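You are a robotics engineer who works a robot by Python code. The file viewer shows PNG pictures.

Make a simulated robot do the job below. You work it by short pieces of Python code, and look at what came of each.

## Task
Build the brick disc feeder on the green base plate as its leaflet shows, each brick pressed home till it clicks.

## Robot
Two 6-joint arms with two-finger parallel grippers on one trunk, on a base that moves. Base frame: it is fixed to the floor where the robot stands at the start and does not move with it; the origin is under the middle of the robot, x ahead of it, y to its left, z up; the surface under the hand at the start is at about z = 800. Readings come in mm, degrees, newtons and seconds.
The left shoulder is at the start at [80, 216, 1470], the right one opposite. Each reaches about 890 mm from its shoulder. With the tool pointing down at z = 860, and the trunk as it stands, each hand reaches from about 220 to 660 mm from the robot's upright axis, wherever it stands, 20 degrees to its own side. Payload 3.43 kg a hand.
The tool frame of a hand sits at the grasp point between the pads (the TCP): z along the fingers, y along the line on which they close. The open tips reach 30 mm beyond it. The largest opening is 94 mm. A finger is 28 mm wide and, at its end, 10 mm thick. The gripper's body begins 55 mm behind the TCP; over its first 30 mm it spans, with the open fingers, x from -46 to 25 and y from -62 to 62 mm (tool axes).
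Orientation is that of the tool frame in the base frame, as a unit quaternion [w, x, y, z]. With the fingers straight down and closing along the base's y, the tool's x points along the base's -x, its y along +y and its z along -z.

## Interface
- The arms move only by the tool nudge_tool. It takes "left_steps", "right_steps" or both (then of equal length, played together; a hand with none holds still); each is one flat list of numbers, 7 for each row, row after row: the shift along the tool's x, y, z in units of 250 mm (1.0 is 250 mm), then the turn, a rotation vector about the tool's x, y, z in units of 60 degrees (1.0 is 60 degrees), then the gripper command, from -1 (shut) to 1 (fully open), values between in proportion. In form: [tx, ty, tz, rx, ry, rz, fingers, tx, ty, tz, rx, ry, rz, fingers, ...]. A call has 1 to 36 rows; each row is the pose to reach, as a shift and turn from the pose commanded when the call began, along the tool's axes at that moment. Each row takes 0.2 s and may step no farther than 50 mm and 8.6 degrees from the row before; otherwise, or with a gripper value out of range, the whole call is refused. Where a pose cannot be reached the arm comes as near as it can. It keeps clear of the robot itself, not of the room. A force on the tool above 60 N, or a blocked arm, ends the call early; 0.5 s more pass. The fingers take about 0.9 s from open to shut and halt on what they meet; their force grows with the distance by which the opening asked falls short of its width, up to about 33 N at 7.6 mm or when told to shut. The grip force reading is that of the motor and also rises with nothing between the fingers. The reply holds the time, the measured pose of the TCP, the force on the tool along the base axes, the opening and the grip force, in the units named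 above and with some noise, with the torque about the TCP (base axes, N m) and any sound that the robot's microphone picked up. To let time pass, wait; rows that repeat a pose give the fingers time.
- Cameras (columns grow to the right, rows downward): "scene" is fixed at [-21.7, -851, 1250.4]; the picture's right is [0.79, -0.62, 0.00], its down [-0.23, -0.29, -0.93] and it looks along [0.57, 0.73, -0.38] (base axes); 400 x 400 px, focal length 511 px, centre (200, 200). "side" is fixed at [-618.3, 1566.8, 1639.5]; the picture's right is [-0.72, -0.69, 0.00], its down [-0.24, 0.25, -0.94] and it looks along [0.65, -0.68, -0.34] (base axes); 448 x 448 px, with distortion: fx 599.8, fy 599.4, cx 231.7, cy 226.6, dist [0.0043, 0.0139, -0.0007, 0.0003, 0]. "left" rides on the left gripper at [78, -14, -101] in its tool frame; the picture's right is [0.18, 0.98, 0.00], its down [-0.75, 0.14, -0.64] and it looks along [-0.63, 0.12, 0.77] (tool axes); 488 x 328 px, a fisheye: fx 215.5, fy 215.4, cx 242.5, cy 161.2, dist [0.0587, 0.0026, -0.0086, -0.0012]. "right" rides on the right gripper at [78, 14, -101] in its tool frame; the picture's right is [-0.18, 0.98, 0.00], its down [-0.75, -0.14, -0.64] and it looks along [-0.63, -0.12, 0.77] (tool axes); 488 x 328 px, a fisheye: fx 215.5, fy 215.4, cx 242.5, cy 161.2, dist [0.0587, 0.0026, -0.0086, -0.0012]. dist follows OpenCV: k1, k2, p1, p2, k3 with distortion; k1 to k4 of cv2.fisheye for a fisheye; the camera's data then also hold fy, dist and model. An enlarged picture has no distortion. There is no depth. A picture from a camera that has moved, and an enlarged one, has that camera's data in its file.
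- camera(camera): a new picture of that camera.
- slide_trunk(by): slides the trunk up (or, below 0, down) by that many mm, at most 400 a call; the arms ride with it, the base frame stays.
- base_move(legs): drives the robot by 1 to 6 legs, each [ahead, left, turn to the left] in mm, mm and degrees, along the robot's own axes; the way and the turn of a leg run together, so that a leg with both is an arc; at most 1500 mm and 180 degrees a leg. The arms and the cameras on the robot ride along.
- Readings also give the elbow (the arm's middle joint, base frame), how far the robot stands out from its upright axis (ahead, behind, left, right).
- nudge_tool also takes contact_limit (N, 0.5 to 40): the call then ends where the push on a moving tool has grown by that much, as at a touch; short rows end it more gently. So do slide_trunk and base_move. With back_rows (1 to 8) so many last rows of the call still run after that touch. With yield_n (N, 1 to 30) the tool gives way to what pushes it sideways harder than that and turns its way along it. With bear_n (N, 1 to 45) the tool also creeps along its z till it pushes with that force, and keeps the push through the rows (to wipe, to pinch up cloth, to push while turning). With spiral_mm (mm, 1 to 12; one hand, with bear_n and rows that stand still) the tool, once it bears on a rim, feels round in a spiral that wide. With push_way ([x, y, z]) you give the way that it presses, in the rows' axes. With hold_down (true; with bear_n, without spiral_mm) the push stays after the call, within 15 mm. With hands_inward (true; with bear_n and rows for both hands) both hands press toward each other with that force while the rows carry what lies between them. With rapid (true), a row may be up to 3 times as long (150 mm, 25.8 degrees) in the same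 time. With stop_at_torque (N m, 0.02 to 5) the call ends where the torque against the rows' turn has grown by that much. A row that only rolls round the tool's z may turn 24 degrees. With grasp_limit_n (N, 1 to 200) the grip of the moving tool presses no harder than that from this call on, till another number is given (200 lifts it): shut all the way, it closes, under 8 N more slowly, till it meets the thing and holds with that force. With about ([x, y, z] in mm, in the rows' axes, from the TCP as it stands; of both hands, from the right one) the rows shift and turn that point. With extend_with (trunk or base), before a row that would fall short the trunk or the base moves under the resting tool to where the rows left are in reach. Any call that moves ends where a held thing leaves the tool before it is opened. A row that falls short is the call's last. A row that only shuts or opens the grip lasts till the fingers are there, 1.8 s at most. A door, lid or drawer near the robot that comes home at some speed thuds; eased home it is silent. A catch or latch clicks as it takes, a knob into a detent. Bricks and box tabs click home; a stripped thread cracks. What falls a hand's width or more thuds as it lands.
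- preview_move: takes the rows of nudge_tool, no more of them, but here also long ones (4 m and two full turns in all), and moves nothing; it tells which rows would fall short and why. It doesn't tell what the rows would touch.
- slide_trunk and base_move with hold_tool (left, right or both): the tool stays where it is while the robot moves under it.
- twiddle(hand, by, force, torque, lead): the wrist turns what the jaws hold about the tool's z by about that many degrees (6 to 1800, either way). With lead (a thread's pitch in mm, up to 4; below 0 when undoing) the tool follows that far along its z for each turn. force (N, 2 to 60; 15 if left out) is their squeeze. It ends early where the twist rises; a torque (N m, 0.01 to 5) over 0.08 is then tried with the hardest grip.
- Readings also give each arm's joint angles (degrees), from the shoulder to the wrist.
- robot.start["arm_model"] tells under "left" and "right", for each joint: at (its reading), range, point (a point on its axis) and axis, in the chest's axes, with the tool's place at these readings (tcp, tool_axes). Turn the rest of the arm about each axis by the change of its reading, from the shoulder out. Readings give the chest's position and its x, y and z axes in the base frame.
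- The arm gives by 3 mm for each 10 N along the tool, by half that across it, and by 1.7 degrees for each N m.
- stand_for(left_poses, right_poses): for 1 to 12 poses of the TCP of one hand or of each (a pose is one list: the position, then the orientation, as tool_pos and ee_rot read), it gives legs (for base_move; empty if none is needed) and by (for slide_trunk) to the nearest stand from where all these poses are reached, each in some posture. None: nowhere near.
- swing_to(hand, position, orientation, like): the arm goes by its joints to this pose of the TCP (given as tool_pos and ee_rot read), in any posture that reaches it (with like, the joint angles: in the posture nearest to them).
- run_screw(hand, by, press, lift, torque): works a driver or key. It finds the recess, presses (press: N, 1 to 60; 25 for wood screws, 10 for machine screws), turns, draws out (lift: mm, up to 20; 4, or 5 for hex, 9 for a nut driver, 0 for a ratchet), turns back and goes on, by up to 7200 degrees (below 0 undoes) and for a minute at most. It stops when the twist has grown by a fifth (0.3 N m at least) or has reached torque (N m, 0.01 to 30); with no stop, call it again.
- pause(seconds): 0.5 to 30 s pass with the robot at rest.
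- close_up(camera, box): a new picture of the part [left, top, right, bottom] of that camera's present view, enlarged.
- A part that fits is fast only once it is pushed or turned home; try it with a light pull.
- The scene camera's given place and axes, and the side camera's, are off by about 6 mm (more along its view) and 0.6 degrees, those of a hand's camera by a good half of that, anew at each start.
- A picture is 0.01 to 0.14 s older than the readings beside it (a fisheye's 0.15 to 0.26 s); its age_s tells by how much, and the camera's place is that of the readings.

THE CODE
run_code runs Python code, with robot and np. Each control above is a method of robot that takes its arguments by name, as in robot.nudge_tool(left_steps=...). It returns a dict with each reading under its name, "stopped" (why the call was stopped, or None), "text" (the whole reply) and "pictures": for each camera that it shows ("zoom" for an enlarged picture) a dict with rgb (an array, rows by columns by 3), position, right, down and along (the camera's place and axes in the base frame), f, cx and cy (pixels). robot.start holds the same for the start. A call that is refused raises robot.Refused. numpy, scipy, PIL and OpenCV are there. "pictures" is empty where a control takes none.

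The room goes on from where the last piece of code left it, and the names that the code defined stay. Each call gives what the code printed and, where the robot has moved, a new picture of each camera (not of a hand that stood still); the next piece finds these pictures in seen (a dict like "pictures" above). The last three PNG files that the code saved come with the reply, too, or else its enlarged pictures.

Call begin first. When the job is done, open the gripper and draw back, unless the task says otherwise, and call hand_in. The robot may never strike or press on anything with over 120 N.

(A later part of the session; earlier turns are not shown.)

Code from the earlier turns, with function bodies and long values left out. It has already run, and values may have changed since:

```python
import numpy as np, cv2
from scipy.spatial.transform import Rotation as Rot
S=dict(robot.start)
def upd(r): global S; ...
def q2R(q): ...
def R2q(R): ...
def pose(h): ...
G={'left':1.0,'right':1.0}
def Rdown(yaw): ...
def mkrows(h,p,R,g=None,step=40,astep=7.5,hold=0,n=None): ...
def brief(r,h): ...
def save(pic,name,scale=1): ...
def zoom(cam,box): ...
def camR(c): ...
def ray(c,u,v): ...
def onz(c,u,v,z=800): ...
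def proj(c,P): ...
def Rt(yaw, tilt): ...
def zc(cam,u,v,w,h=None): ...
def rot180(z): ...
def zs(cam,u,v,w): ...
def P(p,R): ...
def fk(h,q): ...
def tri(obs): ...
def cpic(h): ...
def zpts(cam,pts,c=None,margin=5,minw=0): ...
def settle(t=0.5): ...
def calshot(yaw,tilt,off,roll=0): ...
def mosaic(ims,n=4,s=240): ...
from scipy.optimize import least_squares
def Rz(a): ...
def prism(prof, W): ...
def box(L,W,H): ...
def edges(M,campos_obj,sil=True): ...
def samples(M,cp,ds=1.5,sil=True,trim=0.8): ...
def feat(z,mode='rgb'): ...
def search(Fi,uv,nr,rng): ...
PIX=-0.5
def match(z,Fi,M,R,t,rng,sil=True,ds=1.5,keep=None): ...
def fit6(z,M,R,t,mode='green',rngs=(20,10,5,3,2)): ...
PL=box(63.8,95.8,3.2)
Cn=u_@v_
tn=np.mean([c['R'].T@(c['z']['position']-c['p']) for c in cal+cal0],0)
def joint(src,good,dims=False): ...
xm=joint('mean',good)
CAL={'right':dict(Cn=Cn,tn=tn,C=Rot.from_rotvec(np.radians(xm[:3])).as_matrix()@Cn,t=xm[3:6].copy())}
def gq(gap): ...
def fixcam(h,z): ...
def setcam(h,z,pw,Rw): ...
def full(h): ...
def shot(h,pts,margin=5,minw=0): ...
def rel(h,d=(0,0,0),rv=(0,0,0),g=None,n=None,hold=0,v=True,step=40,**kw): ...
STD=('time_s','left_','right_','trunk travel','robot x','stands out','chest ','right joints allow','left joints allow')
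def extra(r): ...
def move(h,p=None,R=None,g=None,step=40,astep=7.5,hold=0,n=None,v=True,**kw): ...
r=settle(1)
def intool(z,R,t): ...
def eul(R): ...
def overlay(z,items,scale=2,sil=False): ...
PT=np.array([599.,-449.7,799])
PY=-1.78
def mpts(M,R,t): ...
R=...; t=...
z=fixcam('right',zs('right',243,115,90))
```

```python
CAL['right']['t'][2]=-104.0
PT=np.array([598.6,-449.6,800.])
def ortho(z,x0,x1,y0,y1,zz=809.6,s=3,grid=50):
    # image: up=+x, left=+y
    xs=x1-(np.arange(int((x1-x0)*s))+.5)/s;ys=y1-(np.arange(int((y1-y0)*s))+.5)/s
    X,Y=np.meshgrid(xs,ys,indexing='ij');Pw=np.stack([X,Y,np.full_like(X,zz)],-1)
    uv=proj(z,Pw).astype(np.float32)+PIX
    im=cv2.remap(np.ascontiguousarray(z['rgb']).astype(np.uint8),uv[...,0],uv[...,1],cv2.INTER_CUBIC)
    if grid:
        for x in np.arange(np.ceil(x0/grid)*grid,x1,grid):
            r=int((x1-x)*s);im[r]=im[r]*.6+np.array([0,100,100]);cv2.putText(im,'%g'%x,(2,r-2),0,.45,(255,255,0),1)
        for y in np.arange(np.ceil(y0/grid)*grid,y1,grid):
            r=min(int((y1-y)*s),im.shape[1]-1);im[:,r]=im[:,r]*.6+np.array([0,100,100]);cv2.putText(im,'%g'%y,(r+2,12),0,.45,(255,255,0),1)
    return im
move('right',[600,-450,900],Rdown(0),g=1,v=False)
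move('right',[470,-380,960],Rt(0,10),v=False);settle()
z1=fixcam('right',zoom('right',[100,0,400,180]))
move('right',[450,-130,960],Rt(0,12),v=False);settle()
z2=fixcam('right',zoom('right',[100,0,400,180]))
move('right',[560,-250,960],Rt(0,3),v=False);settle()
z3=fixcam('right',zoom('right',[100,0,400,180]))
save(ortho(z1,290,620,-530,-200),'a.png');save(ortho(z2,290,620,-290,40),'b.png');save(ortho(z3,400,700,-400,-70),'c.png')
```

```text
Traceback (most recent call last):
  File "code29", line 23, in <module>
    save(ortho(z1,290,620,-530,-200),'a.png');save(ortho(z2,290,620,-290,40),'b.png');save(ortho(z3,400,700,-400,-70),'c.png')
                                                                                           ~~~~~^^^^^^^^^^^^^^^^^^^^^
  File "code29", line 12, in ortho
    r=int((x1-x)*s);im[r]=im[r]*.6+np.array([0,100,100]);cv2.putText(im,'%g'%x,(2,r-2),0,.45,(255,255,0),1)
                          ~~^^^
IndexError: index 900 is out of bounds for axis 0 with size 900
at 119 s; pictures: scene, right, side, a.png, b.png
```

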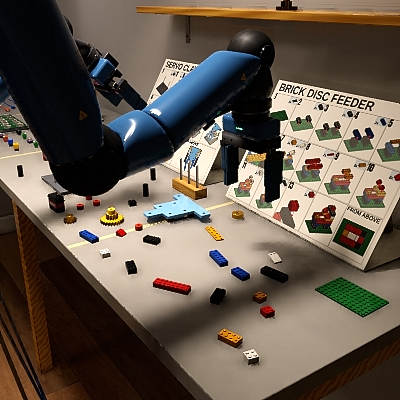

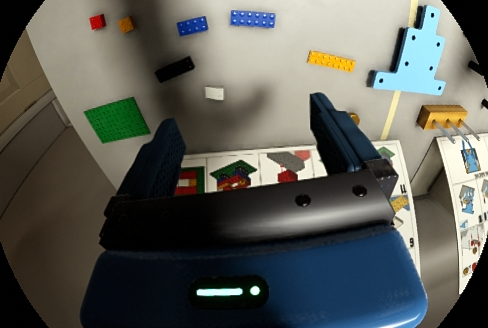

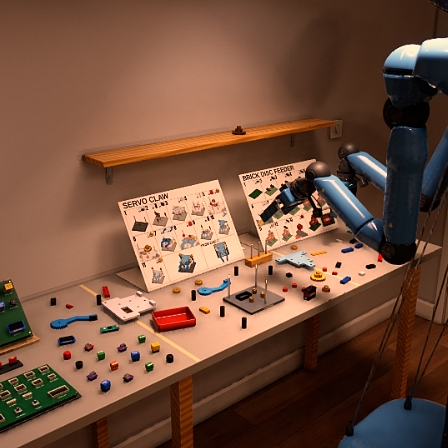

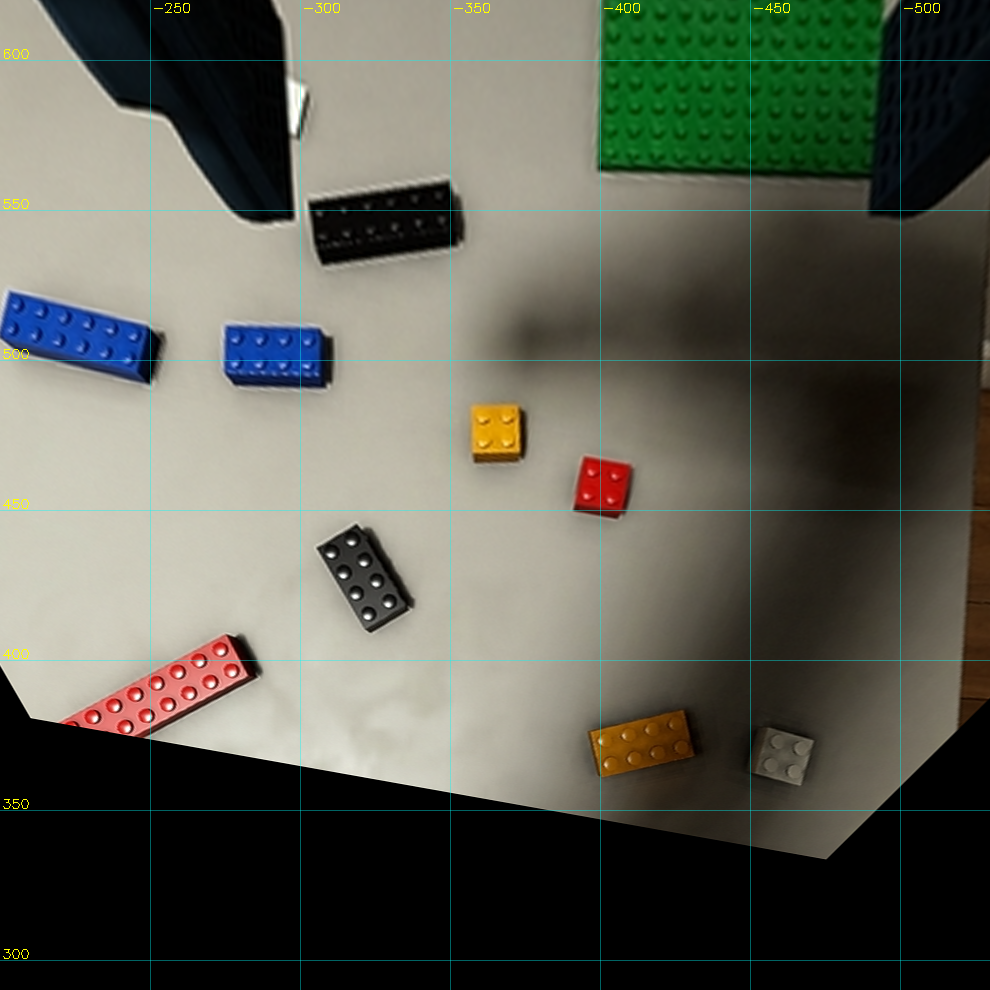

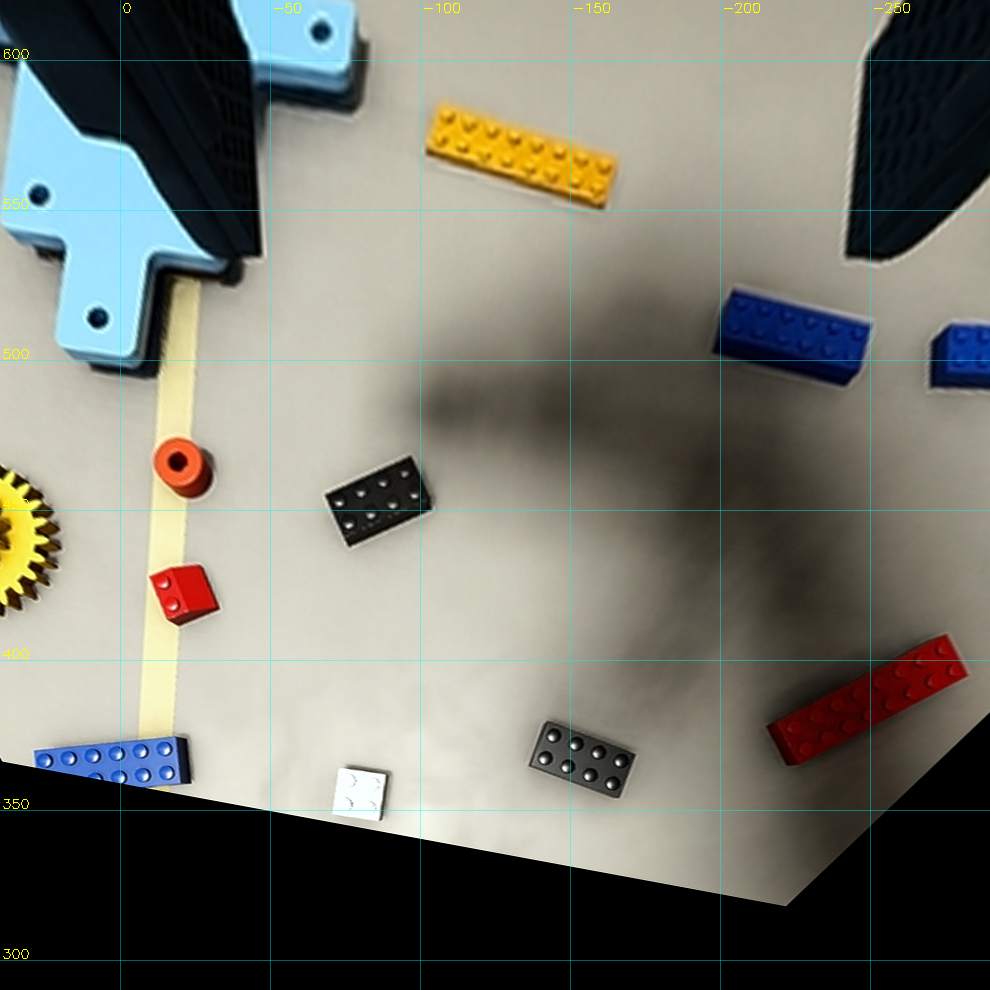

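```python
def ortho(z,x0,x1,y0,y1,zz=809.6,s=3,grid=50,gam=1):
    xs=x1-(np.arange(int((x1-x0)*s))+.5)/s;ys=y1-(np.arange(int((y1-y0)*s))+.5)/s
    X,Y=np.meshgrid(xs,ys,indexing='ij');Pw=np.stack([X,Y,np.full_like(X,zz)],-1)
    uv=proj(z,Pw).astype(np.float32)+PIX
    im=cv2.remap(np.ascontiguousarray(z['rgb']).astype(np.uint8),uv[...,0],uv[...,1],cv2.INTER_CUBIC)
    if gam!=1: im=(255*(im/255.)**gam).astype(np.uint8)
    if grid:
        for x in np.arange(np.ceil(x0/grid)*grid,x1,grid):
            r=min(int((x1-x)*s),im.shape[0]-1);im[r]=im[r]*.6+np.array([0,100,100]);cv2.putText(im,'%g'%x,(2,r-2),0,.45,(255,255,0),1)
        for y in np.arange(np.ceil(y0/grid)*grid,y1,grid):
            r=min(int((y1-y)*s),im.shape[1]-1);im[:,r]=im[:,r]*.6+np.array([0,100,100]);cv2.putText(im,'%g'%y,(r+2,12),0,.45,(255,255,0),1)
    return im
def brick(n,H=9.6): return box(8*n-.2,15.8,H)
def bright(z,g=0.55): return dict(z,rgb=(255*(z['rgb']/255.)**g).astype(np.uint8))
def fitp(z,M,posef,x0,sig,mode='rgb',rngs=(25,12,6,3,2),sil=True,keep=None,ds=1.0):
    # generic fit: posef(x)->(R,t); prior sig about x0
    Fi=feat(z,mode);x=np.array(x0,float);x0=x.copy();sig=np.array(sig,float)
    for rng in rngs:
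        R,t=posef(x);Ps,q,nr,st=match(z,Fi,M,R,t,rng,sil,ds,keep);w=np.minimum(st/np.percentile(st,60),1)
        sc_=max(.4,rng/6)
        def f(y):
            R,t=posef(y);r=((proj(z,Ps@R.T+t)-q)*nr).sum(1)/sc_
            return np.r_[w*np.sign(r)*np.sqrt(np.log1p(r*r))*0.5,(y-x0)/sig]
        s=least_squares(f,x,x_scale=np.minimum(sig,1));x=s.x
    R,t=posef(x);r=((proj(z,Ps@R.T+t)-q)*nr).sum(1)
    return x,R,t,dict(med=np.median(abs(r)),inl=(abs(r)<1).mean(),r=r,Ps=Ps,q=q,sd=np.sqrt(np.diag(np.linalg.inv(s.jac.T@s.jac))))
def ontable(x): return Rz(x[2]),np.array([x[0],x[1],x[3]])
def locate(h,M,x,y,yaw,rngs=(30,15,8,4,2),sil=True,mg=8):
    z=shot(h,mpts(M,Rz(yaw),np.array([x,y,800.])),margin=mg,minw=50)
    xx,R,t,inf=fitp(bright(z,.7),M,ontable,[x,y,yaw,800],[10,10,20,.3],rngs=rngs,sil=sil)
    print('located',xx.round(2),'med %.2f inl %.2f'%(inf['med'],inf['inl']))
    return xx,z,overlay(bright(z,.7),[(M,R,t,(255,0,255))])
B4=brick(4)
move('right',[470,-321,900],Rdown(15),g=gq(40),v=False)
move('right',[427,-321,865],Rdown(30));settle()
xx,z,im=locate('right',B4,427,-321,30);save(im,'a.png')
```

```text
right t 121.6 pos [425.9, -324.3, 866.0] F [0.0, -0.1, 0.5] T [-0.03, 0.01, -0.05] gap 40.4 gf 0.1 stop None
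located [ 426.06 -321.8    30.82  800.18] med 0.32 inl 0.58
at 122 s; pictures: scene, right, side, a.png
```

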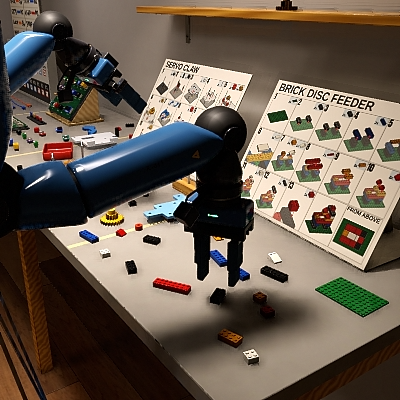

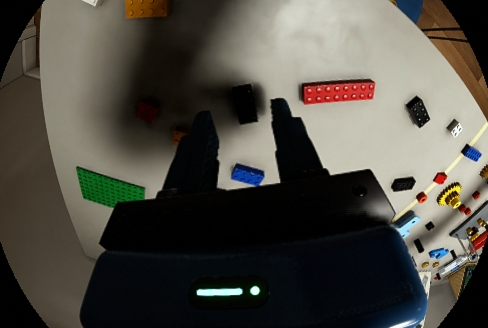

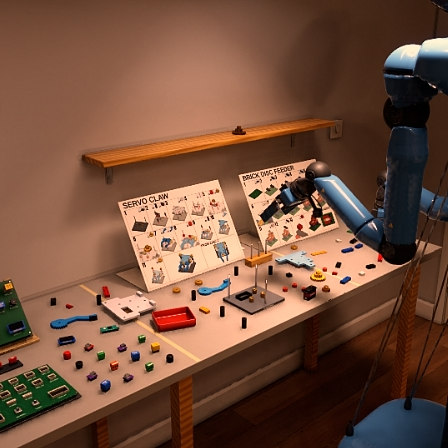

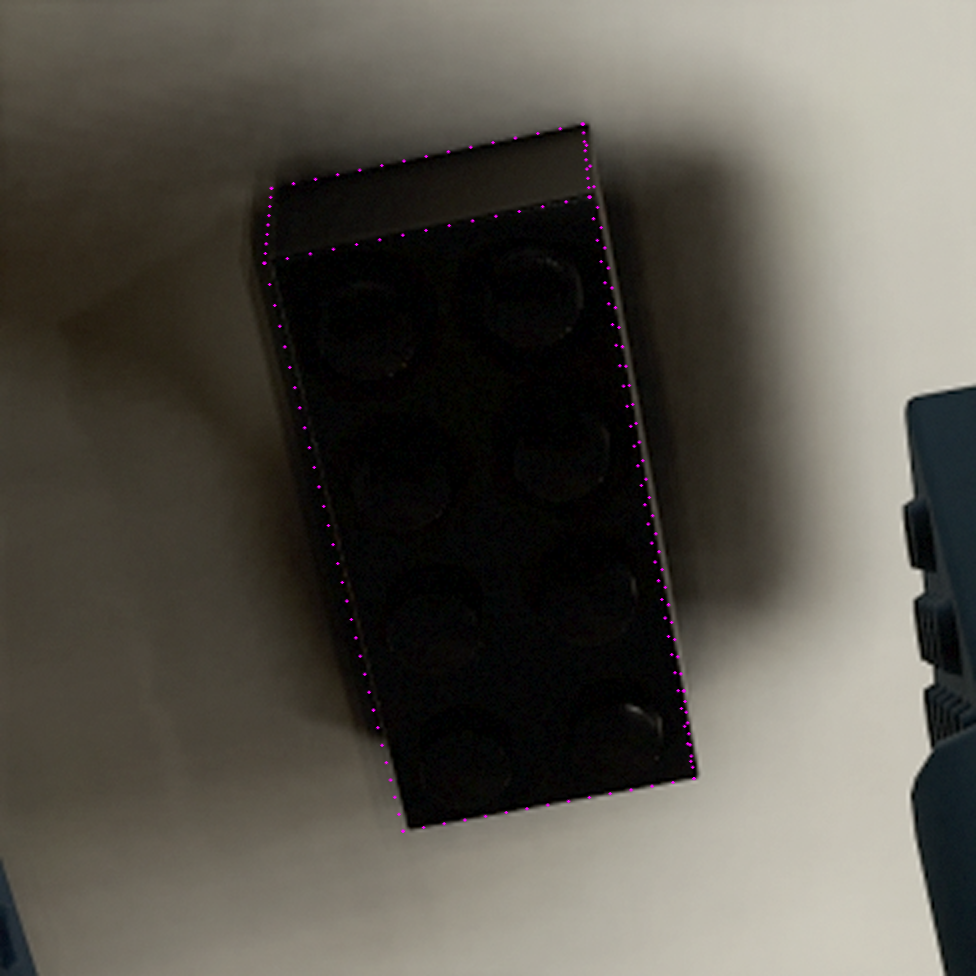

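```python
def relto(h,z,p,R,**kw):
    # move from the pose at picture z to p,R (as estimated in that picture's frame)
    d=z['tR'].T@(np.array(p,float)-z['tp']);rv=np.degrees(Rot.from_matrix(z['tR'].T@R).as_rotvec())
    return rel(h,d,rv,**kw)
relto('right',z,[xx[0],xx[1],848],Rdown(xx[2]),g=gq(30),hold=1)
rel('right',(0,0,13),n=2)
r=rel('right',(0,0,9),n=12,contact_limit=2.5)
settle();brief(S,'right')
z=shot('right',mpts(B4,*ontable(xx)),margin=10)
x2,R,t,inf=fitp(bright(z,.7),B4,ontable,xx,[3,3,3,.5],rngs=(20,10,5,2));print(x2,intool(z,R,t)[1],eul(intool(z,R,t)[0]))
save(overlay(bright(z,.7),[(B4,R,t,(255,0,255))]),'a.png')
rel('right',(0,0,-3.5),hold=1)
r=rel('right',g=-1,n=1,hold=3);print(r['text'])
z=shot('right',mpts(B4,*ontable(xx)),margin=10)
save(bright(z,.6),'b.png',2)
```

```text
right t 122.9 pos [427.0, -321.4, 846.6] F [0.7, -0.3, 0.8] T [0.03, 0.0, 0.0] gap 30.4 gf 0.0 stop None
right t 123.7 pos [427.3, -321.2, 833.1] F [0.6, 0.6, -0.3] T [0.01, 0.0, 0.01] gap 30.4 gf 0.0 stop None
right t 126.0 pos [427.3, -320.1, 828.9] F [0.4, 0.2, -0.1] T [0.0, -0.01, 0.02] gap 30.4 gf 0.1 stop stopped in row 9 (right hand): the force on the tool changed by as much as was asked; the commanded pose now lies on the row's line, as far along as the tool got
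   >> stopped in row 9 (right hand): the force on the tool changed by as much as was asked; the commanded pose now lies on the row's line, as far along as the tool got
right t 126.6 pos [427.3, -320.2, 828.9] F [0.5, -0.8, 0.8] T [-0.01, 0.03, 0.01] gap 30.4 gf 0.0 stop None
[ 426.34513679 -321.45926438   30.79631269  800.11293197] [ 1.24385948 -0.51668018 29.08545395] [1.79896831e+02 2.65120953e-02 1.79606404e+02]
right t 127.3 pos [427.9, -319.3, 834.4] F [0.5, -0.5, 0.0] T [0.01, -0.01, 0.01] gap 30.4 gf 0.0 stop None
right t 128.7 pos [428.1, -319.3, 834.1] F [-0.2, 0.1, 0.0] T [-0.03, -0.01, 0.01] gap 14.6 gf 32.5 stop None
time_s: 128.7
left_tool_pos: [540.1, 149.2, 1040.2]
left_ee_rot: [0.381, -0.002, 0.925, 0.001]
left_force: [0.3, -0.4, 0.9]
left_mean force: [-0.12, -0.11, -0.02]
left_wrist_torque: [0.03, 0.0, -0.01]
left_finger_gap: 94.1
left_grasp_force: 0.1
left_joint angles: [-1.6, -8.5, 0.0, 133.3, -1.2, -80.0, 1.5]
left_elbow: [114.0, 157.3, 1035.7]
right_tool_pos: [428.1, -319.3, 834.1]
right_ee_rot: [0.002, -0.266, 0.964, 0.001]
right_force: [-0.2, 0.1, 0.0]
right_mean force: [0.02, 0.12, -0.02]
right_wrist_torque: [-0.03, -0.01, 0.01]
right_finger_gap: 14.6
right_grasp_force: 32.5
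right_joint angles: [8.8, -8.8, 0.0, 105.9, 0.1, -97.2, -39.7]
right_elbow: [113.7, -270.1, 1038.4]
right joints allow a turn about the tool's z of: [210.0, -130.0]
trunk travel left (down, up): [-731.0, 109.0]
robot x, y, heading: [49.8, -60.2, -0.2]
stands out: [521.0, 379.0, 354.0, 354.0]
chest position: [50.1, -59.3, 1400.7]
chest axes: [[1.0, 0.0002, -0.0001], [-0.0002, 1.0, 0.0], [0.0001, 0.0, 1.0]]
at 129 s; pictures: scene, right, side, a.png, b.png
```

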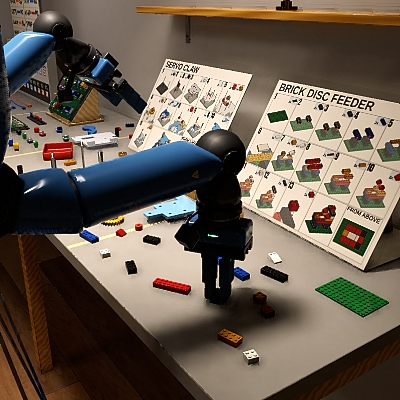

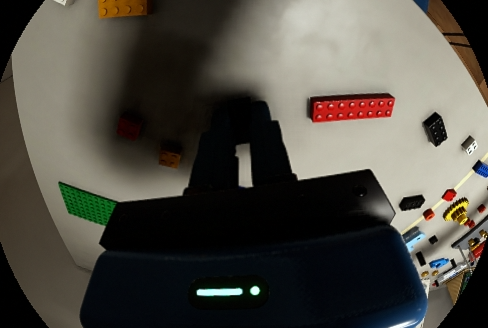

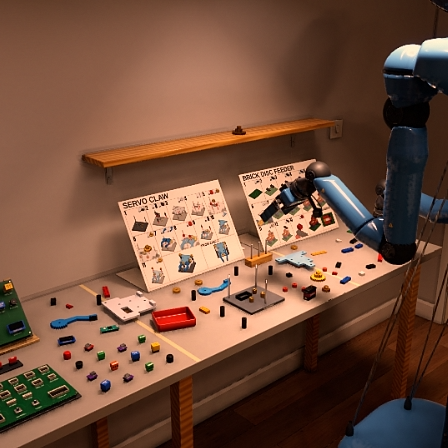

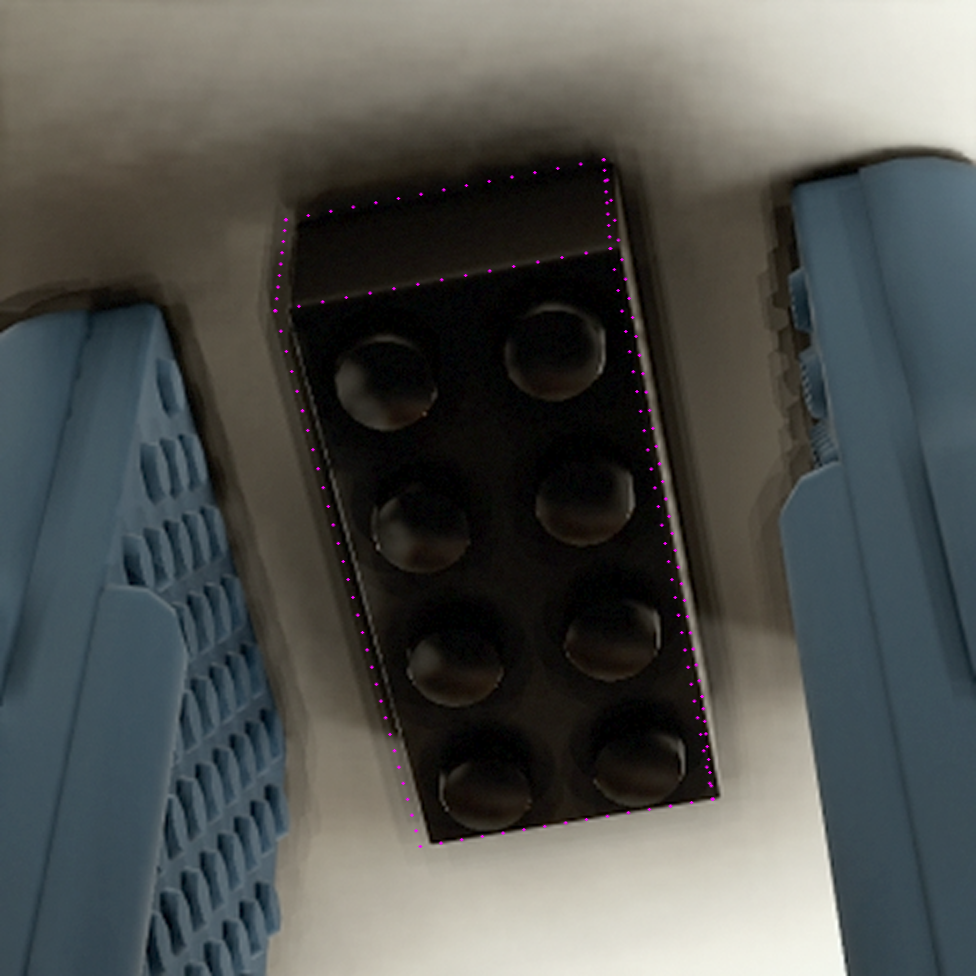

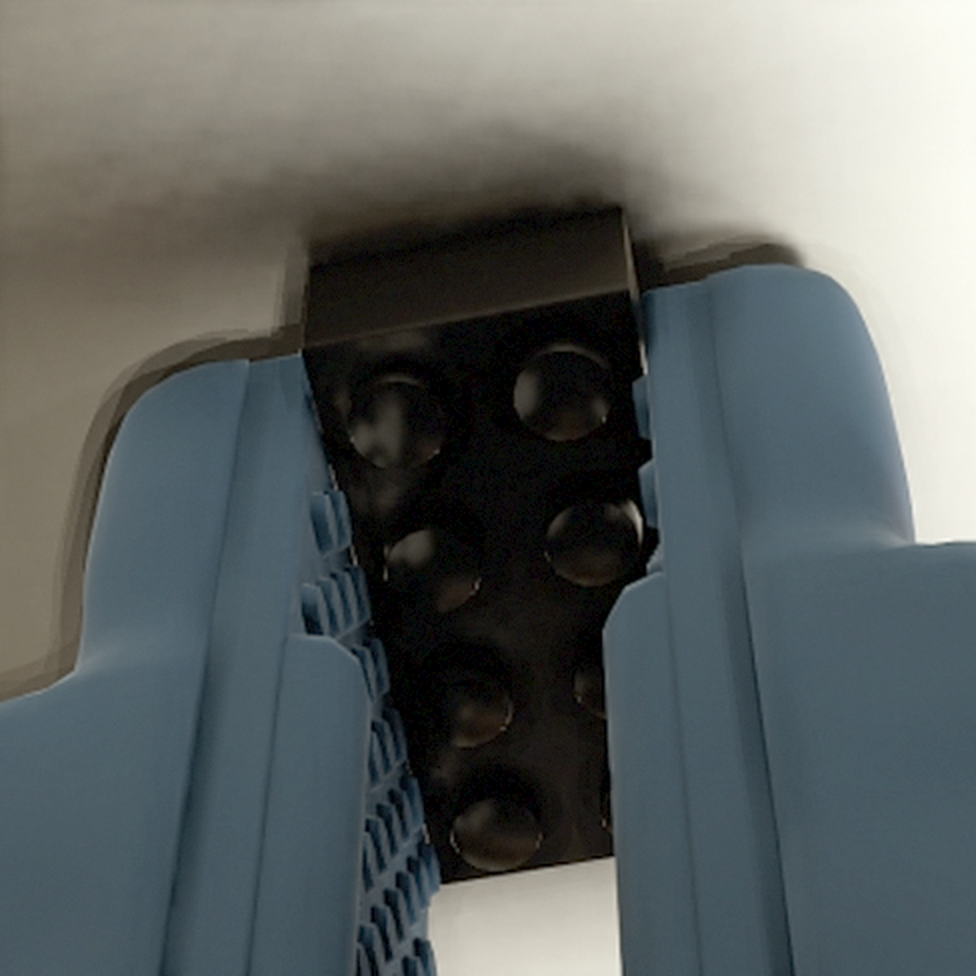

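```python
rel('right',(0,0,-45))
def Wp(v): return PT+Rz(PY)@np.array(v,float)
move('right',Wp([1,24,75]),Rdown(PY),v=False)
move('right',Wp([1,24,3.2+8+33.5]),Rdown(PY),hold=1);settle()
def plate(h='right',keep=None,show=True):
    global PT,PY
    z=shot(h,mpts(PL,Rz(PY),PT),margin=3)
    pf=lambda x:(Rot.from_rotvec(np.radians([x[4],x[5],0])).as_matrix()@Rz(x[2]),np.array([x[0],x[1],x[3]]))
    x,R,t,inf=fitp(z,PL,pf,[PT[0],PT[1],PY,800,0,0],[5,5,3,2,.15,.15],mode='green',rngs=(16,8,4,2,2),keep=keep)
    if show: print('plate',x.round(2),'med %.2f inl %.2f'%(inf['med'],inf['inl']),'sd',inf['sd'].round(2))
    return z,R,t,x,inf
zp,Rp,tp,xp,inf=plate()
save(overlay(bright(zp,.7),[(PL,Rp,tp,(255,0,255))]),'a.png')
def heldshot(h,M,Rb,tb,margin=6):
    p,R=pose(h);return shot(h,(M['V']@Rb.T+tb)@R.T+p,margin=margin,minw=50)
RB0=np.diag([-1.,1,-1])
zb=heldshot('right',B4,RB0,np.array([1.2,0,33.5]))
save(overlay(bright(zb,.6),[(B4,zb['tR']@RB0,zb['tp']+zb['tR']@[1.2,0,33.5],(255,0,255))]),'b.png')
```

```text
right t 129.5 pos [426.7, -321.2, 878.7] F [-0.6, 1.2, 0.3] T [0.01, -0.02, 0.01] gap 14.6 gf 33.0 stop None
right t 132.2 pos [599.2, -424.7, 844.4] F [0.6, -0.3, -0.5] T [0.0, -0.03, 0.04] gap 14.6 gf 33.4 stop None
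plate [ 5.9915e+02 -4.4994e+02 -1.8000e+00  7.9993e+02 -8.0000e-02 -1.8000e-01] med 0.11 inl 0.79 sd [0.04 0.03 0.05 0.09 0.11 0.08]
at 133 s; pictures: scene, right, side, a.png, b.png
```

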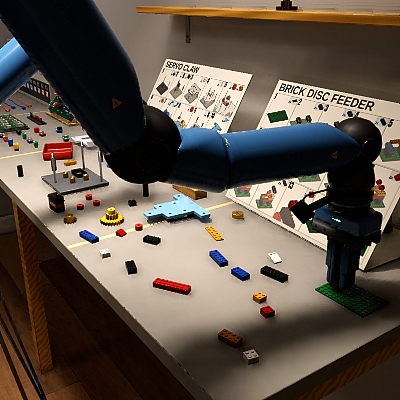

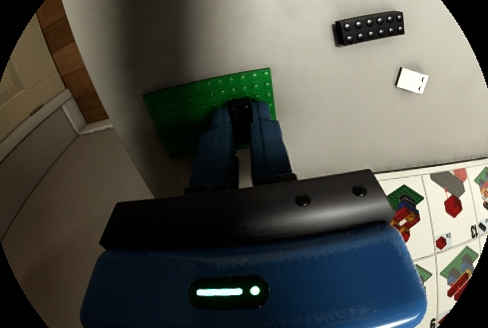

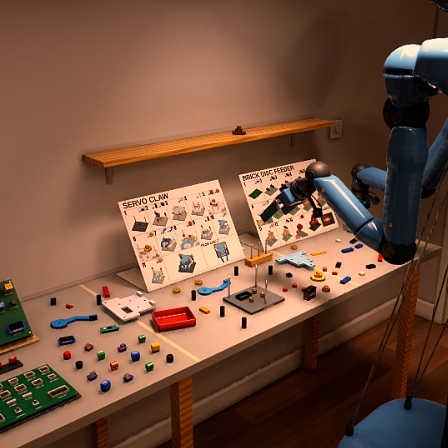

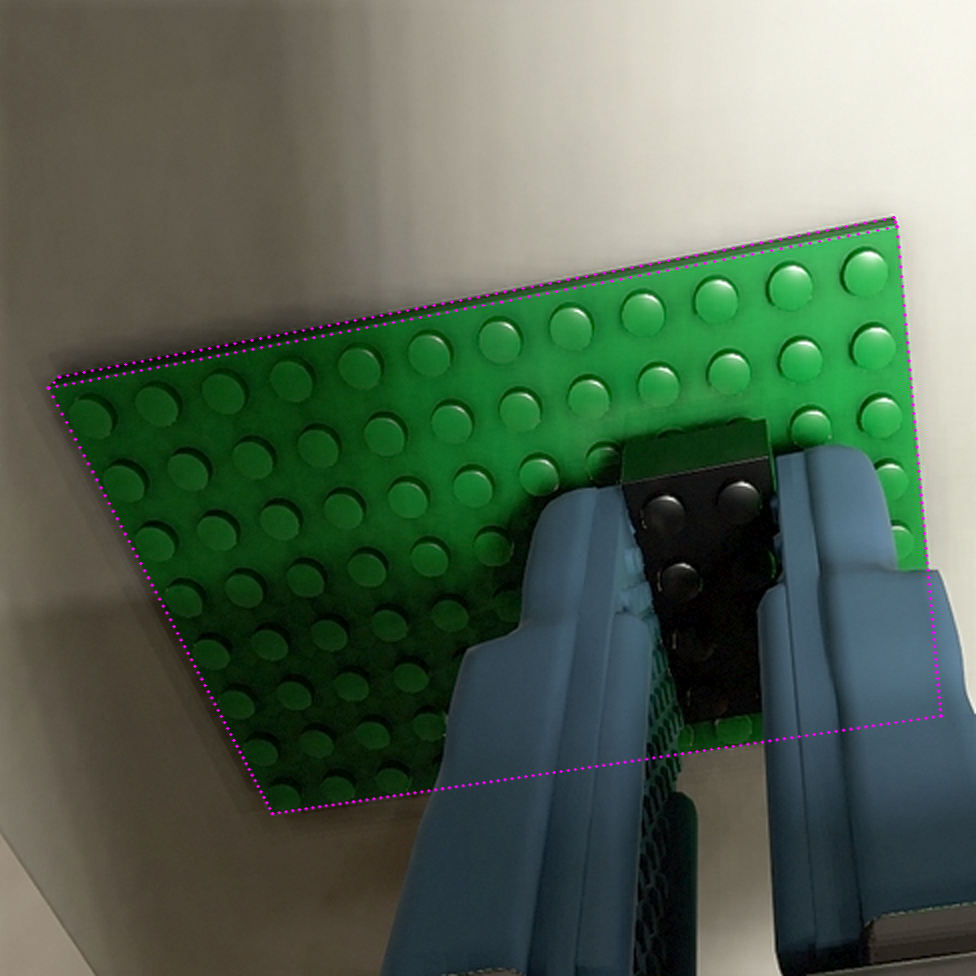

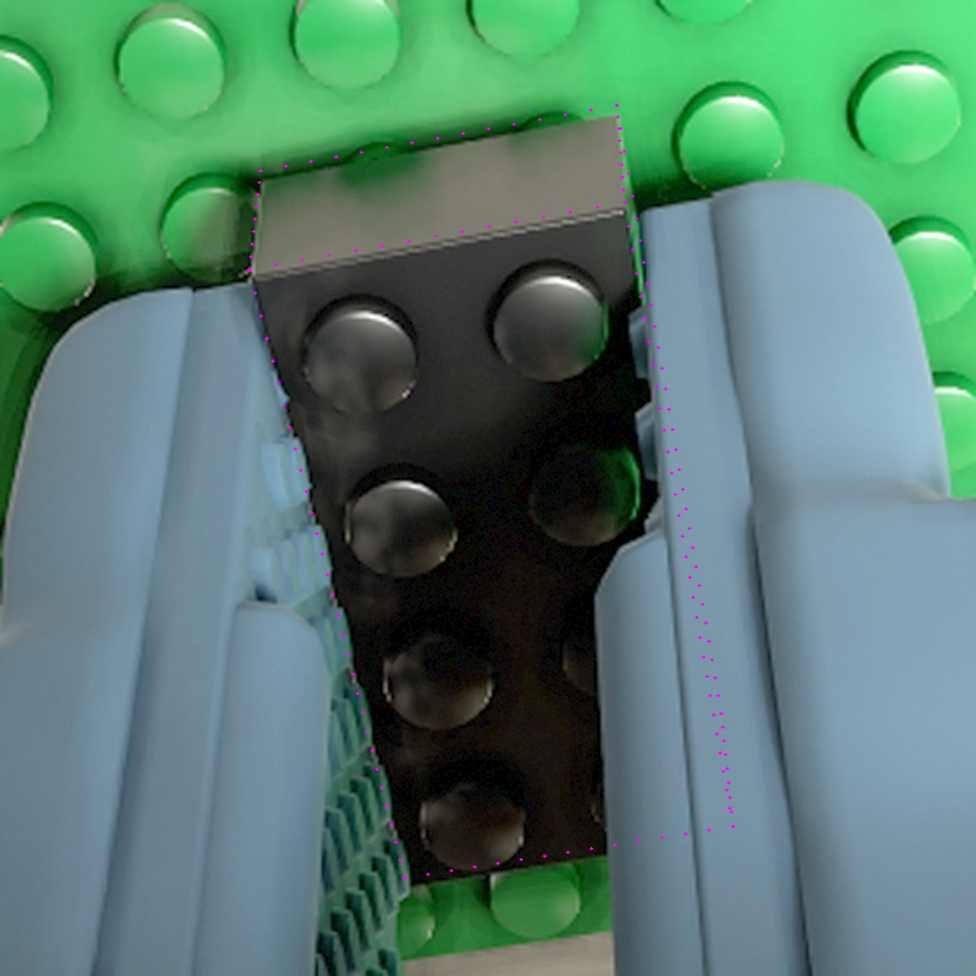

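```python
np.set_printoptions(suppress=True,linewidth=150)
HB={}
def heldfit(h,M,x0,sig,RB=RB0,z=None,keep='auto',rngs=(14,8,4,2,2),gam=.6):
    # x: tx,ty,tz (bottom centre in tool), rx,ry,rz deg
    hp=lambda x:(Rot.from_rotvec(np.radians(x[3:6])).as_matrix()@RB,np.array(x[:3],float))
    if z is None: z=heldshot(h,M,*hp(x0))
    def pf(x):
        R,t=hp(x);return z['tR']@R,z['tp']+z['tR']@t
    if keep=='auto':
        R0,t0=hp(x0);w=(M['V']@R0.T)[:,1];hw=(w.max()-w.min())/2
        def keep(Ps,Ds):
            Q=Ps@R0.T+t0;D=Ds@R0.T;cam=CAL[h]['t']
            ok=np.ones(len(Q),bool)
            for s in np.linspace(0.01,.6,60):
                Y=Q+(cam-Q)*s
                ok&=~((abs(Y[:,0])<15)&(Y[:,2]<30.5)&(abs(Y[:,1])>hw-1.6))
            return ok
    zb=bright(z,gam)
    x,R,t,inf=fitp(zb,M,pf,x0,sig,rngs=rngs,sil=False,keep=keep,ds=.5)
    print('held',x.round(2),'med %.2f inl %.2f'%(inf['med'],inf['inl']),'sd',inf['sd'].round(2))
    im=overlay(zb,[(M,R,t,(255,0,255))])
    for q,r in zip(inf['q'],inf['r']): cv2.circle(im,(int(q[0]*2),int(q[1]*2)),1,(0,255,255) if abs(r)<1 else (255,255,0),-1)
    HB[h]=dict(M=M,x=x,R=hp(x)[0],t=hp(x)[1],RB=RB,z=z)
    return x,im
hx,im=heldfit('right',B4,[1.0,0,33.5,0,0,0],[2,.5,.7,.3,.5,.5],z=zb);save(im,'a.png')
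hx,im=heldfit('right',B4,[1.0,0,33.5,0,0,0],[2,.5,3,.3,.5,.5],z=zb)
def err(h,zp,Rp,tp,tgt,yaw):
    # held brick pose in plate frame relative to target
    b=HB[h];Rb=Rp.T@zp['tR']@b['R'];tb=Rp.T@(zp['tp']+zp['tR']@b['t']-tp)
    rv=np.degrees(Rot.from_matrix(Rb@Rz(yaw).T).as_rotvec())
    return tb-np.array(tgt),rv
print(err('right',zp,Rp,tp,[0,24,3.2],0))
```

```text
held [ 1.12  0.07 32.87  0.08  0.56 -0.14] med 0.20 inl 0.86 sd [0.07 0.05 0.12 0.18 0.1  0.17]
held [ 1.13  0.08 32.84  0.08  0.56 -0.14] med 0.20 inl 0.86 sd [0.07 0.05 0.13 0.18 0.1  0.17]
(array([-1.25259223, -0.22483725,  7.68878101]), array([-0.34036781,  0.75307351,  0.46551118]))
at 133 s; pictures: a.png
```

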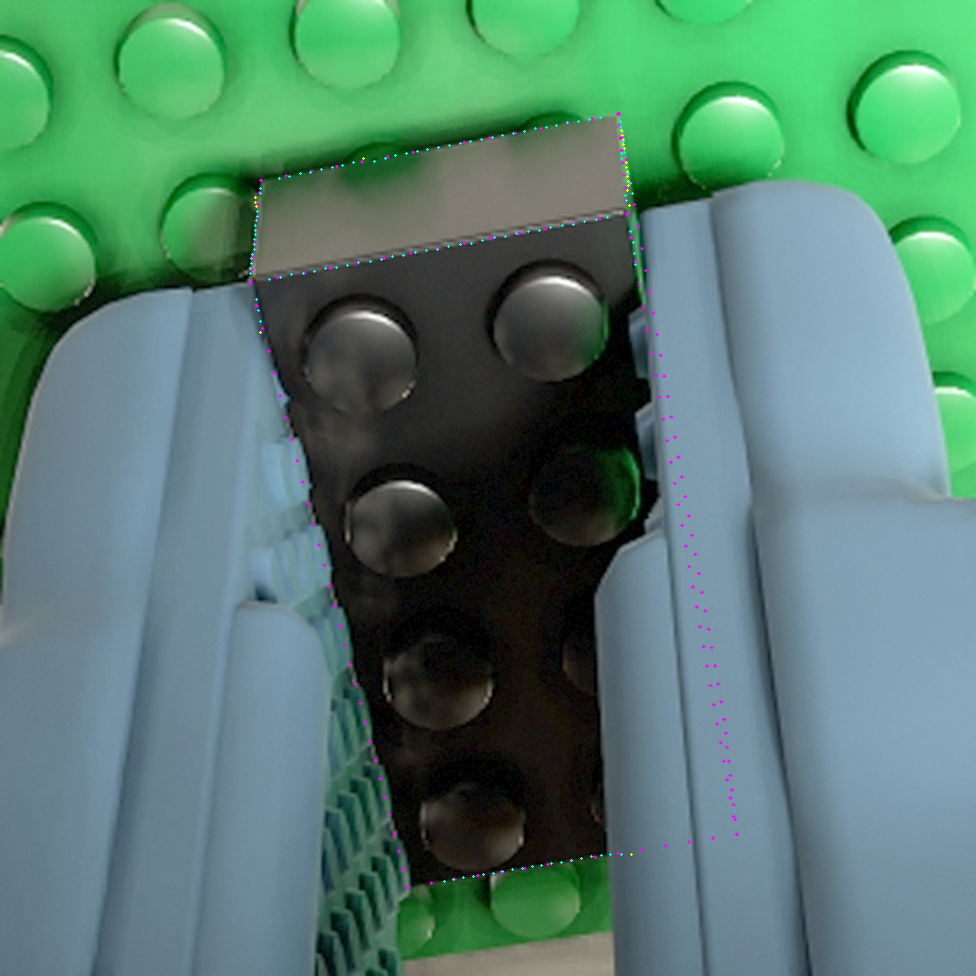

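```python
def servo(h,tgt,yaw,hgt,tol=.12,atol=.15,it=6,tiltw=0.0,keep=None):
    global PT,PY
    for i in range(it):
        zp,Rp,tp,xp,inf=plate(h,keep=keep,show=False);PT=np.array([xp[0],xp[1],800.]);PY=xp[2]
        e,rv=err(h,zp,Rp,tp,tgt,yaw);e[2]-=hgt
        Rtool=Rp.T@zp['tR'];tl=np.degrees(np.cross([0,0,-1],Rtool[:,2]))
        print(' e',e.round(2),'rv',rv.round(2),'tooltilt',tl[:2].round(2),'plate',xp[:4].round(2),'med %.2f inl %.2f'%(inf['med'],inf['inl']))
        if (abs(e[:2]).max()<tol and abs(rv[2])<atol and abs(e[2])<.5) or i==it-1: break
        cr=-np.array([*((1-tiltw)*tl[:2]+tiltw*rv[:2]),rv[2]])
        if abs(cr[:2]).max()<.25: cr[:2]=0
        crt=Rtool.T@cr;b=HB[h]['t']
        d=Rtool.T@(-e)-(Rot.from_rotvec(np.radians(crt)).apply(b)-b)
        rel(h,d,crt,hold=2,v=False)
    return zp,Rp,tp,e,rv
zp,Rp,tp,e,rv=servo('right',[0,24,3.2],0,3.2)
```

```text
e [-1.25 -0.23  4.48] rv [-0.33  0.75  0.46] tooltilt [-0.26  0.19] plate [ 599.15 -449.94   -1.79  799.93] med 0.16 inl 0.78
 e [-0.25 -0.95  0.32] rv [ 0.06  0.51 -0.08] tooltilt [ 0.13 -0.06] plate [ 598.61 -449.2    -1.84  799.84] med 0.11 inl 0.78
 e [0.42 0.1  0.07] rv [ 0.01  0.5  -0.04] tooltilt [ 0.09 -0.07] plate [ 598.55 -449.19   -1.8   800.45] med 0.12 inl 0.78
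 e [-0.9  -0.11 -0.14] rv [ 0.03  0.46 -0.05] tooltilt [ 0.11 -0.1 ] plate [ 597.98 -450.06   -1.83  799.87] med 0.12 inl 0.75
 e [ 0.88 -0.03 -0.41] rv [ 0.03  0.5  -0.05] tooltilt [ 0.11 -0.06] plate [ 598.93 -449.33   -1.8   799.82] med 0.12 inl 0.80
 e [-0.63 -0.17  0.23] rv [ 0.03  0.48 -0.05] tooltilt [ 0.11 -0.08] plate [ 598.52 -449.84   -1.85  799.61] med 0.14 inl 0.78
at 136 s; pictures: scene, right, side, 255_zoom.png, 258_zoom.png, 261_zoom.png
```

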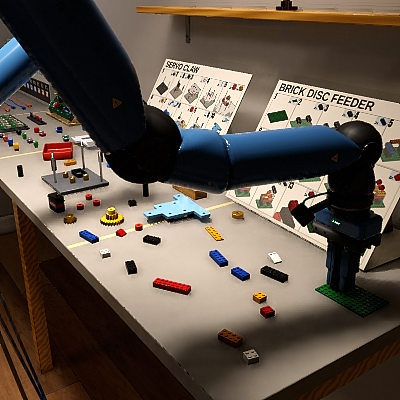

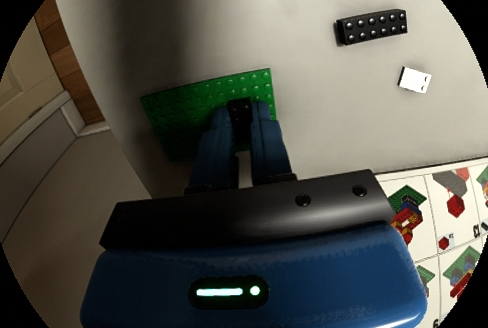

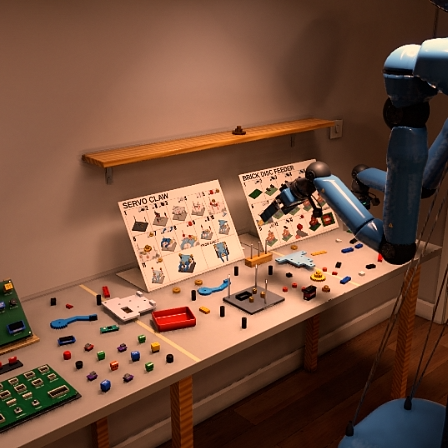

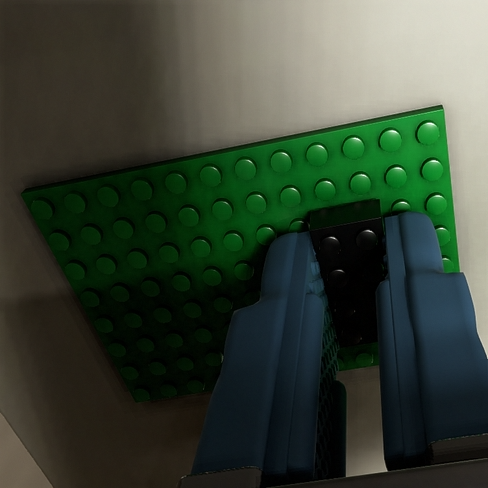

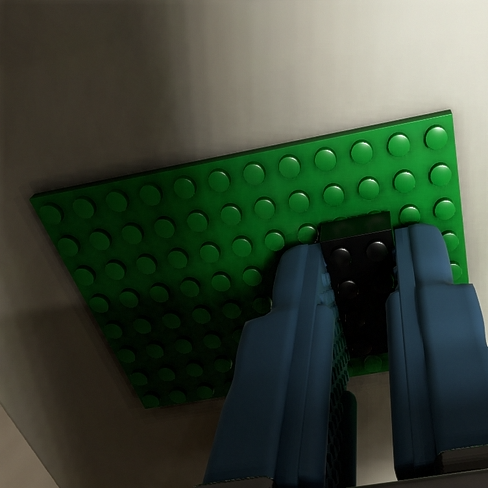

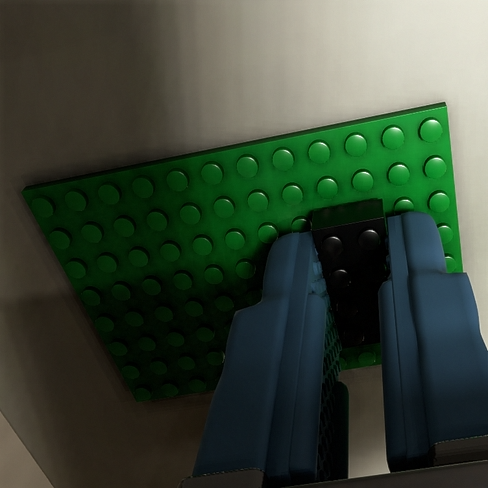

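```python
def meas(h,tgt,yaw,keep=None,v=True):
    global PT,PY
    zp,Rp,tp,xp,inf=plate(h,keep=keep,show=False);PT=np.array([xp[0],xp[1],800.]);PY=xp[2]
    e,rv=err(h,zp,Rp,tp,tgt,yaw)
    if v: print(' e',e.round(2),'rv',rv.round(2),'plate',xp[:4].round(2),'med %.2f inl %.2f'%(inf['med'],inf['inl']),S[h+'_tool_pos'],S['time_s'])
    return zp,Rp,tp,e,rv
T=([0,24,3.2],0)
for i in range(3):
    settle(.5);meas('right',*T)
print('null moves')
for i in range(3):
    rel('right',hold=2,v=False);meas('right',*T)
print('small moves -0.3 tool x')
for i in range(4):
    rel('right',(-.3,0,0),hold=2,v=False);meas('right',*T);settle();meas('right',*T)
save(np.zeros((8,8,3)),'a.png')
```

```text
e [-0.38 -0.21  3.43] rv [ 0.02  0.49 -0.04] plate [ 598.39 -449.75   -1.85  799.71] med 0.13 inl 0.77 [600.4, -425.8, 839.2] 136.6
 e [-0.37 -0.22  3.43] rv [ 0.02  0.47 -0.05] plate [ 598.37 -449.74   -1.85  799.7 ] med 0.14 inl 0.77 [600.4, -425.8, 839.2] 137.1
 e [-0.38 -0.21  3.41] rv [ 0.02  0.47 -0.04] plate [ 598.38 -449.74   -1.85  799.68] med 0.17 inl 0.75 [600.4, -425.8, 839.2] 137.6
null moves
 e [-0.38 -0.2   3.4 ] rv [ 0.02  0.46 -0.04] plate [ 598.38 -449.75   -1.85  799.68] med 0.13 inl 0.79 [600.4, -425.8, 839.2] 138.3
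 e [-0.4  -0.22  3.42] rv [ 0.02  0.48 -0.04] plate [ 598.4  -449.74   -1.85  799.67] med 0.12 inl 0.82 [600.4, -425.8, 839.2] 139.0
 e [-0.37 -0.21  3.42] rv [ 0.03  0.48 -0.04] plate [ 598.37 -449.75   -1.85  799.72] med 0.16 inl 0.78 [600.4, -425.8, 839.2] 139.7
small moves -0.3 tool x
 e [-0.38 -0.21  3.41] rv [ 0.02  0.48 -0.04] plate [ 598.38 -449.74   -1.85  799.72] med 0.14 inl 0.78 [600.4, -425.8, 839.2] 140.4
 e [-0.38 -0.21  3.41] rv [ 0.02  0.48 -0.04] plate [ 598.38 -449.74   -1.85  799.67] med 0.14 inl 0.79 [600.4, -425.8, 839.2] 140.9
 e [-0.38 -0.22  3.41] rv [ 0.02  0.48 -0.05] plate [ 598.38 -449.73   -1.85  799.72] med 0.13 inl 0.74 [600.4, -425.8, 839.2] 141.6
 e [-0.38 -0.22  3.41] rv [ 0.02  0.47 -0.05] plate [ 598.39 -449.73   -1.84  799.72] med 0.14 inl 0.76 [600.4, -425.8, 839.2] 142.1
 e [-0.38 -0.2   3.41] rv [ 0.02  0.48 -0.04] plate [ 598.38 -449.75   -1.85  799.72] med 0.14 inl 0.78 [600.4, -425.8, 839.2] 142.8
 e [-0.38 -0.21  3.41] rv [ 0.02  0.47 -0.04] plate [ 598.38 -449.75   -1.85  799.72] med 0.13 inl 0.79 [600.4, -425.8, 839.2] 143.3
 e [ 1.04 -0.06  3.64] rv [ 0.01  0.43 -0.05] plate [ 598.53 -449.72   -1.81  800.94] med 0.16 inl 0.75 [601.6, -425.6, 840.7] 144.0
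 e [ 0.57 -0.22  3.73] rv [ 0.04  0.47 -0.05] plate [ 598.85 -449.63   -1.81  800.63] med 0.14 inl 0.80 [601.5, -425.7, 840.5] 144.5
at 145 s; pictures: scene, side, a.png
```

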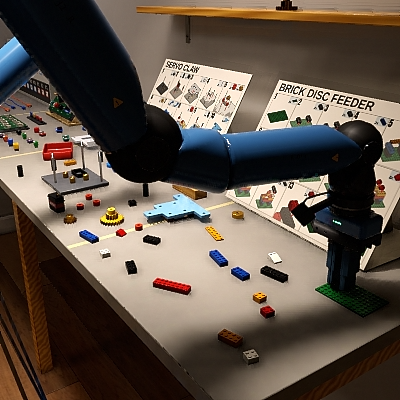

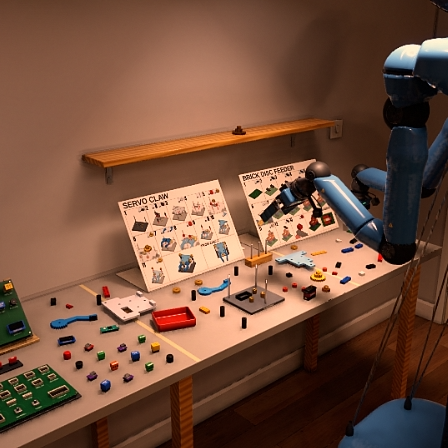

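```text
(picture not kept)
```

```python
def rowsend(h,lst,g=None,v=False,**kw):
    if g is None: g=G[h]
    rows=[]
    for d,rv in lst: rows+=list(np.array(d,float)/250)+list(np.array(rv,float)/60)+[g]
    r=upd(robot.nudge_tool(**{h+'_steps':[float(x) for x in rows]},**kw));G[h]=g
    if v: brief(r,h)
    ex=extra(r)
    if ex: print('   >>',ex)
    return r
def fine(h,d,rv=(0,0,0),hop=3.0):
    d=np.array(d,float)
    rowsend(h,[(d+[0,0,-hop],rv),(d+[0,0,-hop],rv),(d,rv),(d,rv)]);settle(.7)
def servo(h,tgt,yaw,hgt,tol=.15,atol=.2,it=6,tiltw=0.0,keep=None,gain=1):
    for i in range(it):
        zp,Rp,tp,e,rv=meas(h,tgt,yaw,keep);e=e-[0,0,hgt]
        Rtool=Rp.T@zp['tR'];tl=np.degrees(np.cross([0,0,-1],Rtool[:,2]))
        if (abs(e[:2]).max()<tol and abs(rv[2])<atol and abs(e[2])<.6) or i==it-1: break
        cr=-np.array([*((1-tiltw)*tl[:2]+tiltw*rv[:2]),rv[2]])
        if abs(cr[:2]).max()<.25: cr[:2]=0
        crt=Rtool.T@cr;b=HB[h]['t']
        d=Rtool.T@(-e*gain)-(Rot.from_rotvec(np.radians(crt)).apply(b)-b)
        fine(h,d,crt)
    return zp,Rp,tp,e,rv
zp,Rp,tp,e,rv=servo('right',[0,24,3.2],0,3.5,tol=.03,it=7)
save(np.zeros((8,8,3)),'a.png')
```

```text
e [ 0.57 -0.22  3.72] rv [ 0.03  0.45 -0.05] plate [ 598.85 -449.63   -1.81  800.63] med 0.14 inl 0.80 [601.5, -425.7, 840.5] 144.5
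 e [-0.06  0.47  3.17] rv [ 0.04  0.47 -0.04] plate [ 598.2  -449.55   -1.87  799.75] med 0.11 inl 0.78 [599.5, -425.0, 839.6] 146.2
 e [ 0.21 -0.53  3.52] rv [ 0.05  0.48 -0.04] plate [ 598.48 -449.77   -1.87  800.03] med 0.12 inl 0.74 [600.8, -426.7, 840.1] 147.8
 e [-0.02  0.4   3.16] rv [ 0.03  0.49 -0.05] plate [ 598.15 -449.46   -1.85  800.83] med 0.14 inl 0.76 [600.7, -424.6, 840.0] 149.5
 e [0.17 0.4  4.5 ] rv [ 0.    0.47 -0.04] plate [ 597.54 -449.65   -1.86  799.89] med 0.11 inl 0.80 [599.3, -425.1, 840.5] 151.1
 e [-0.09 -0.58  3.32] rv [-0.02  0.42 -0.09] plate [ 598.73 -450.39   -1.79  800.43] med 0.14 inl 0.77 [600.6, -426.7, 839.6] 153.0
 e [-0.47 -0.02  3.31] rv [-0.01  0.49  0.46] plate [ 598.61 -449.47   -1.88  799.41] med 0.11 inl 0.77 [600.2, -426.1, 838.8] 154.9
at 155 s; pictures: scene, side, a.png
```

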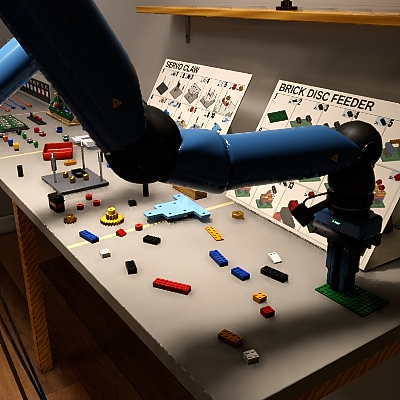

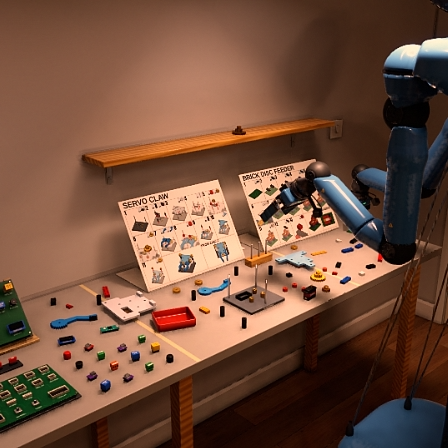

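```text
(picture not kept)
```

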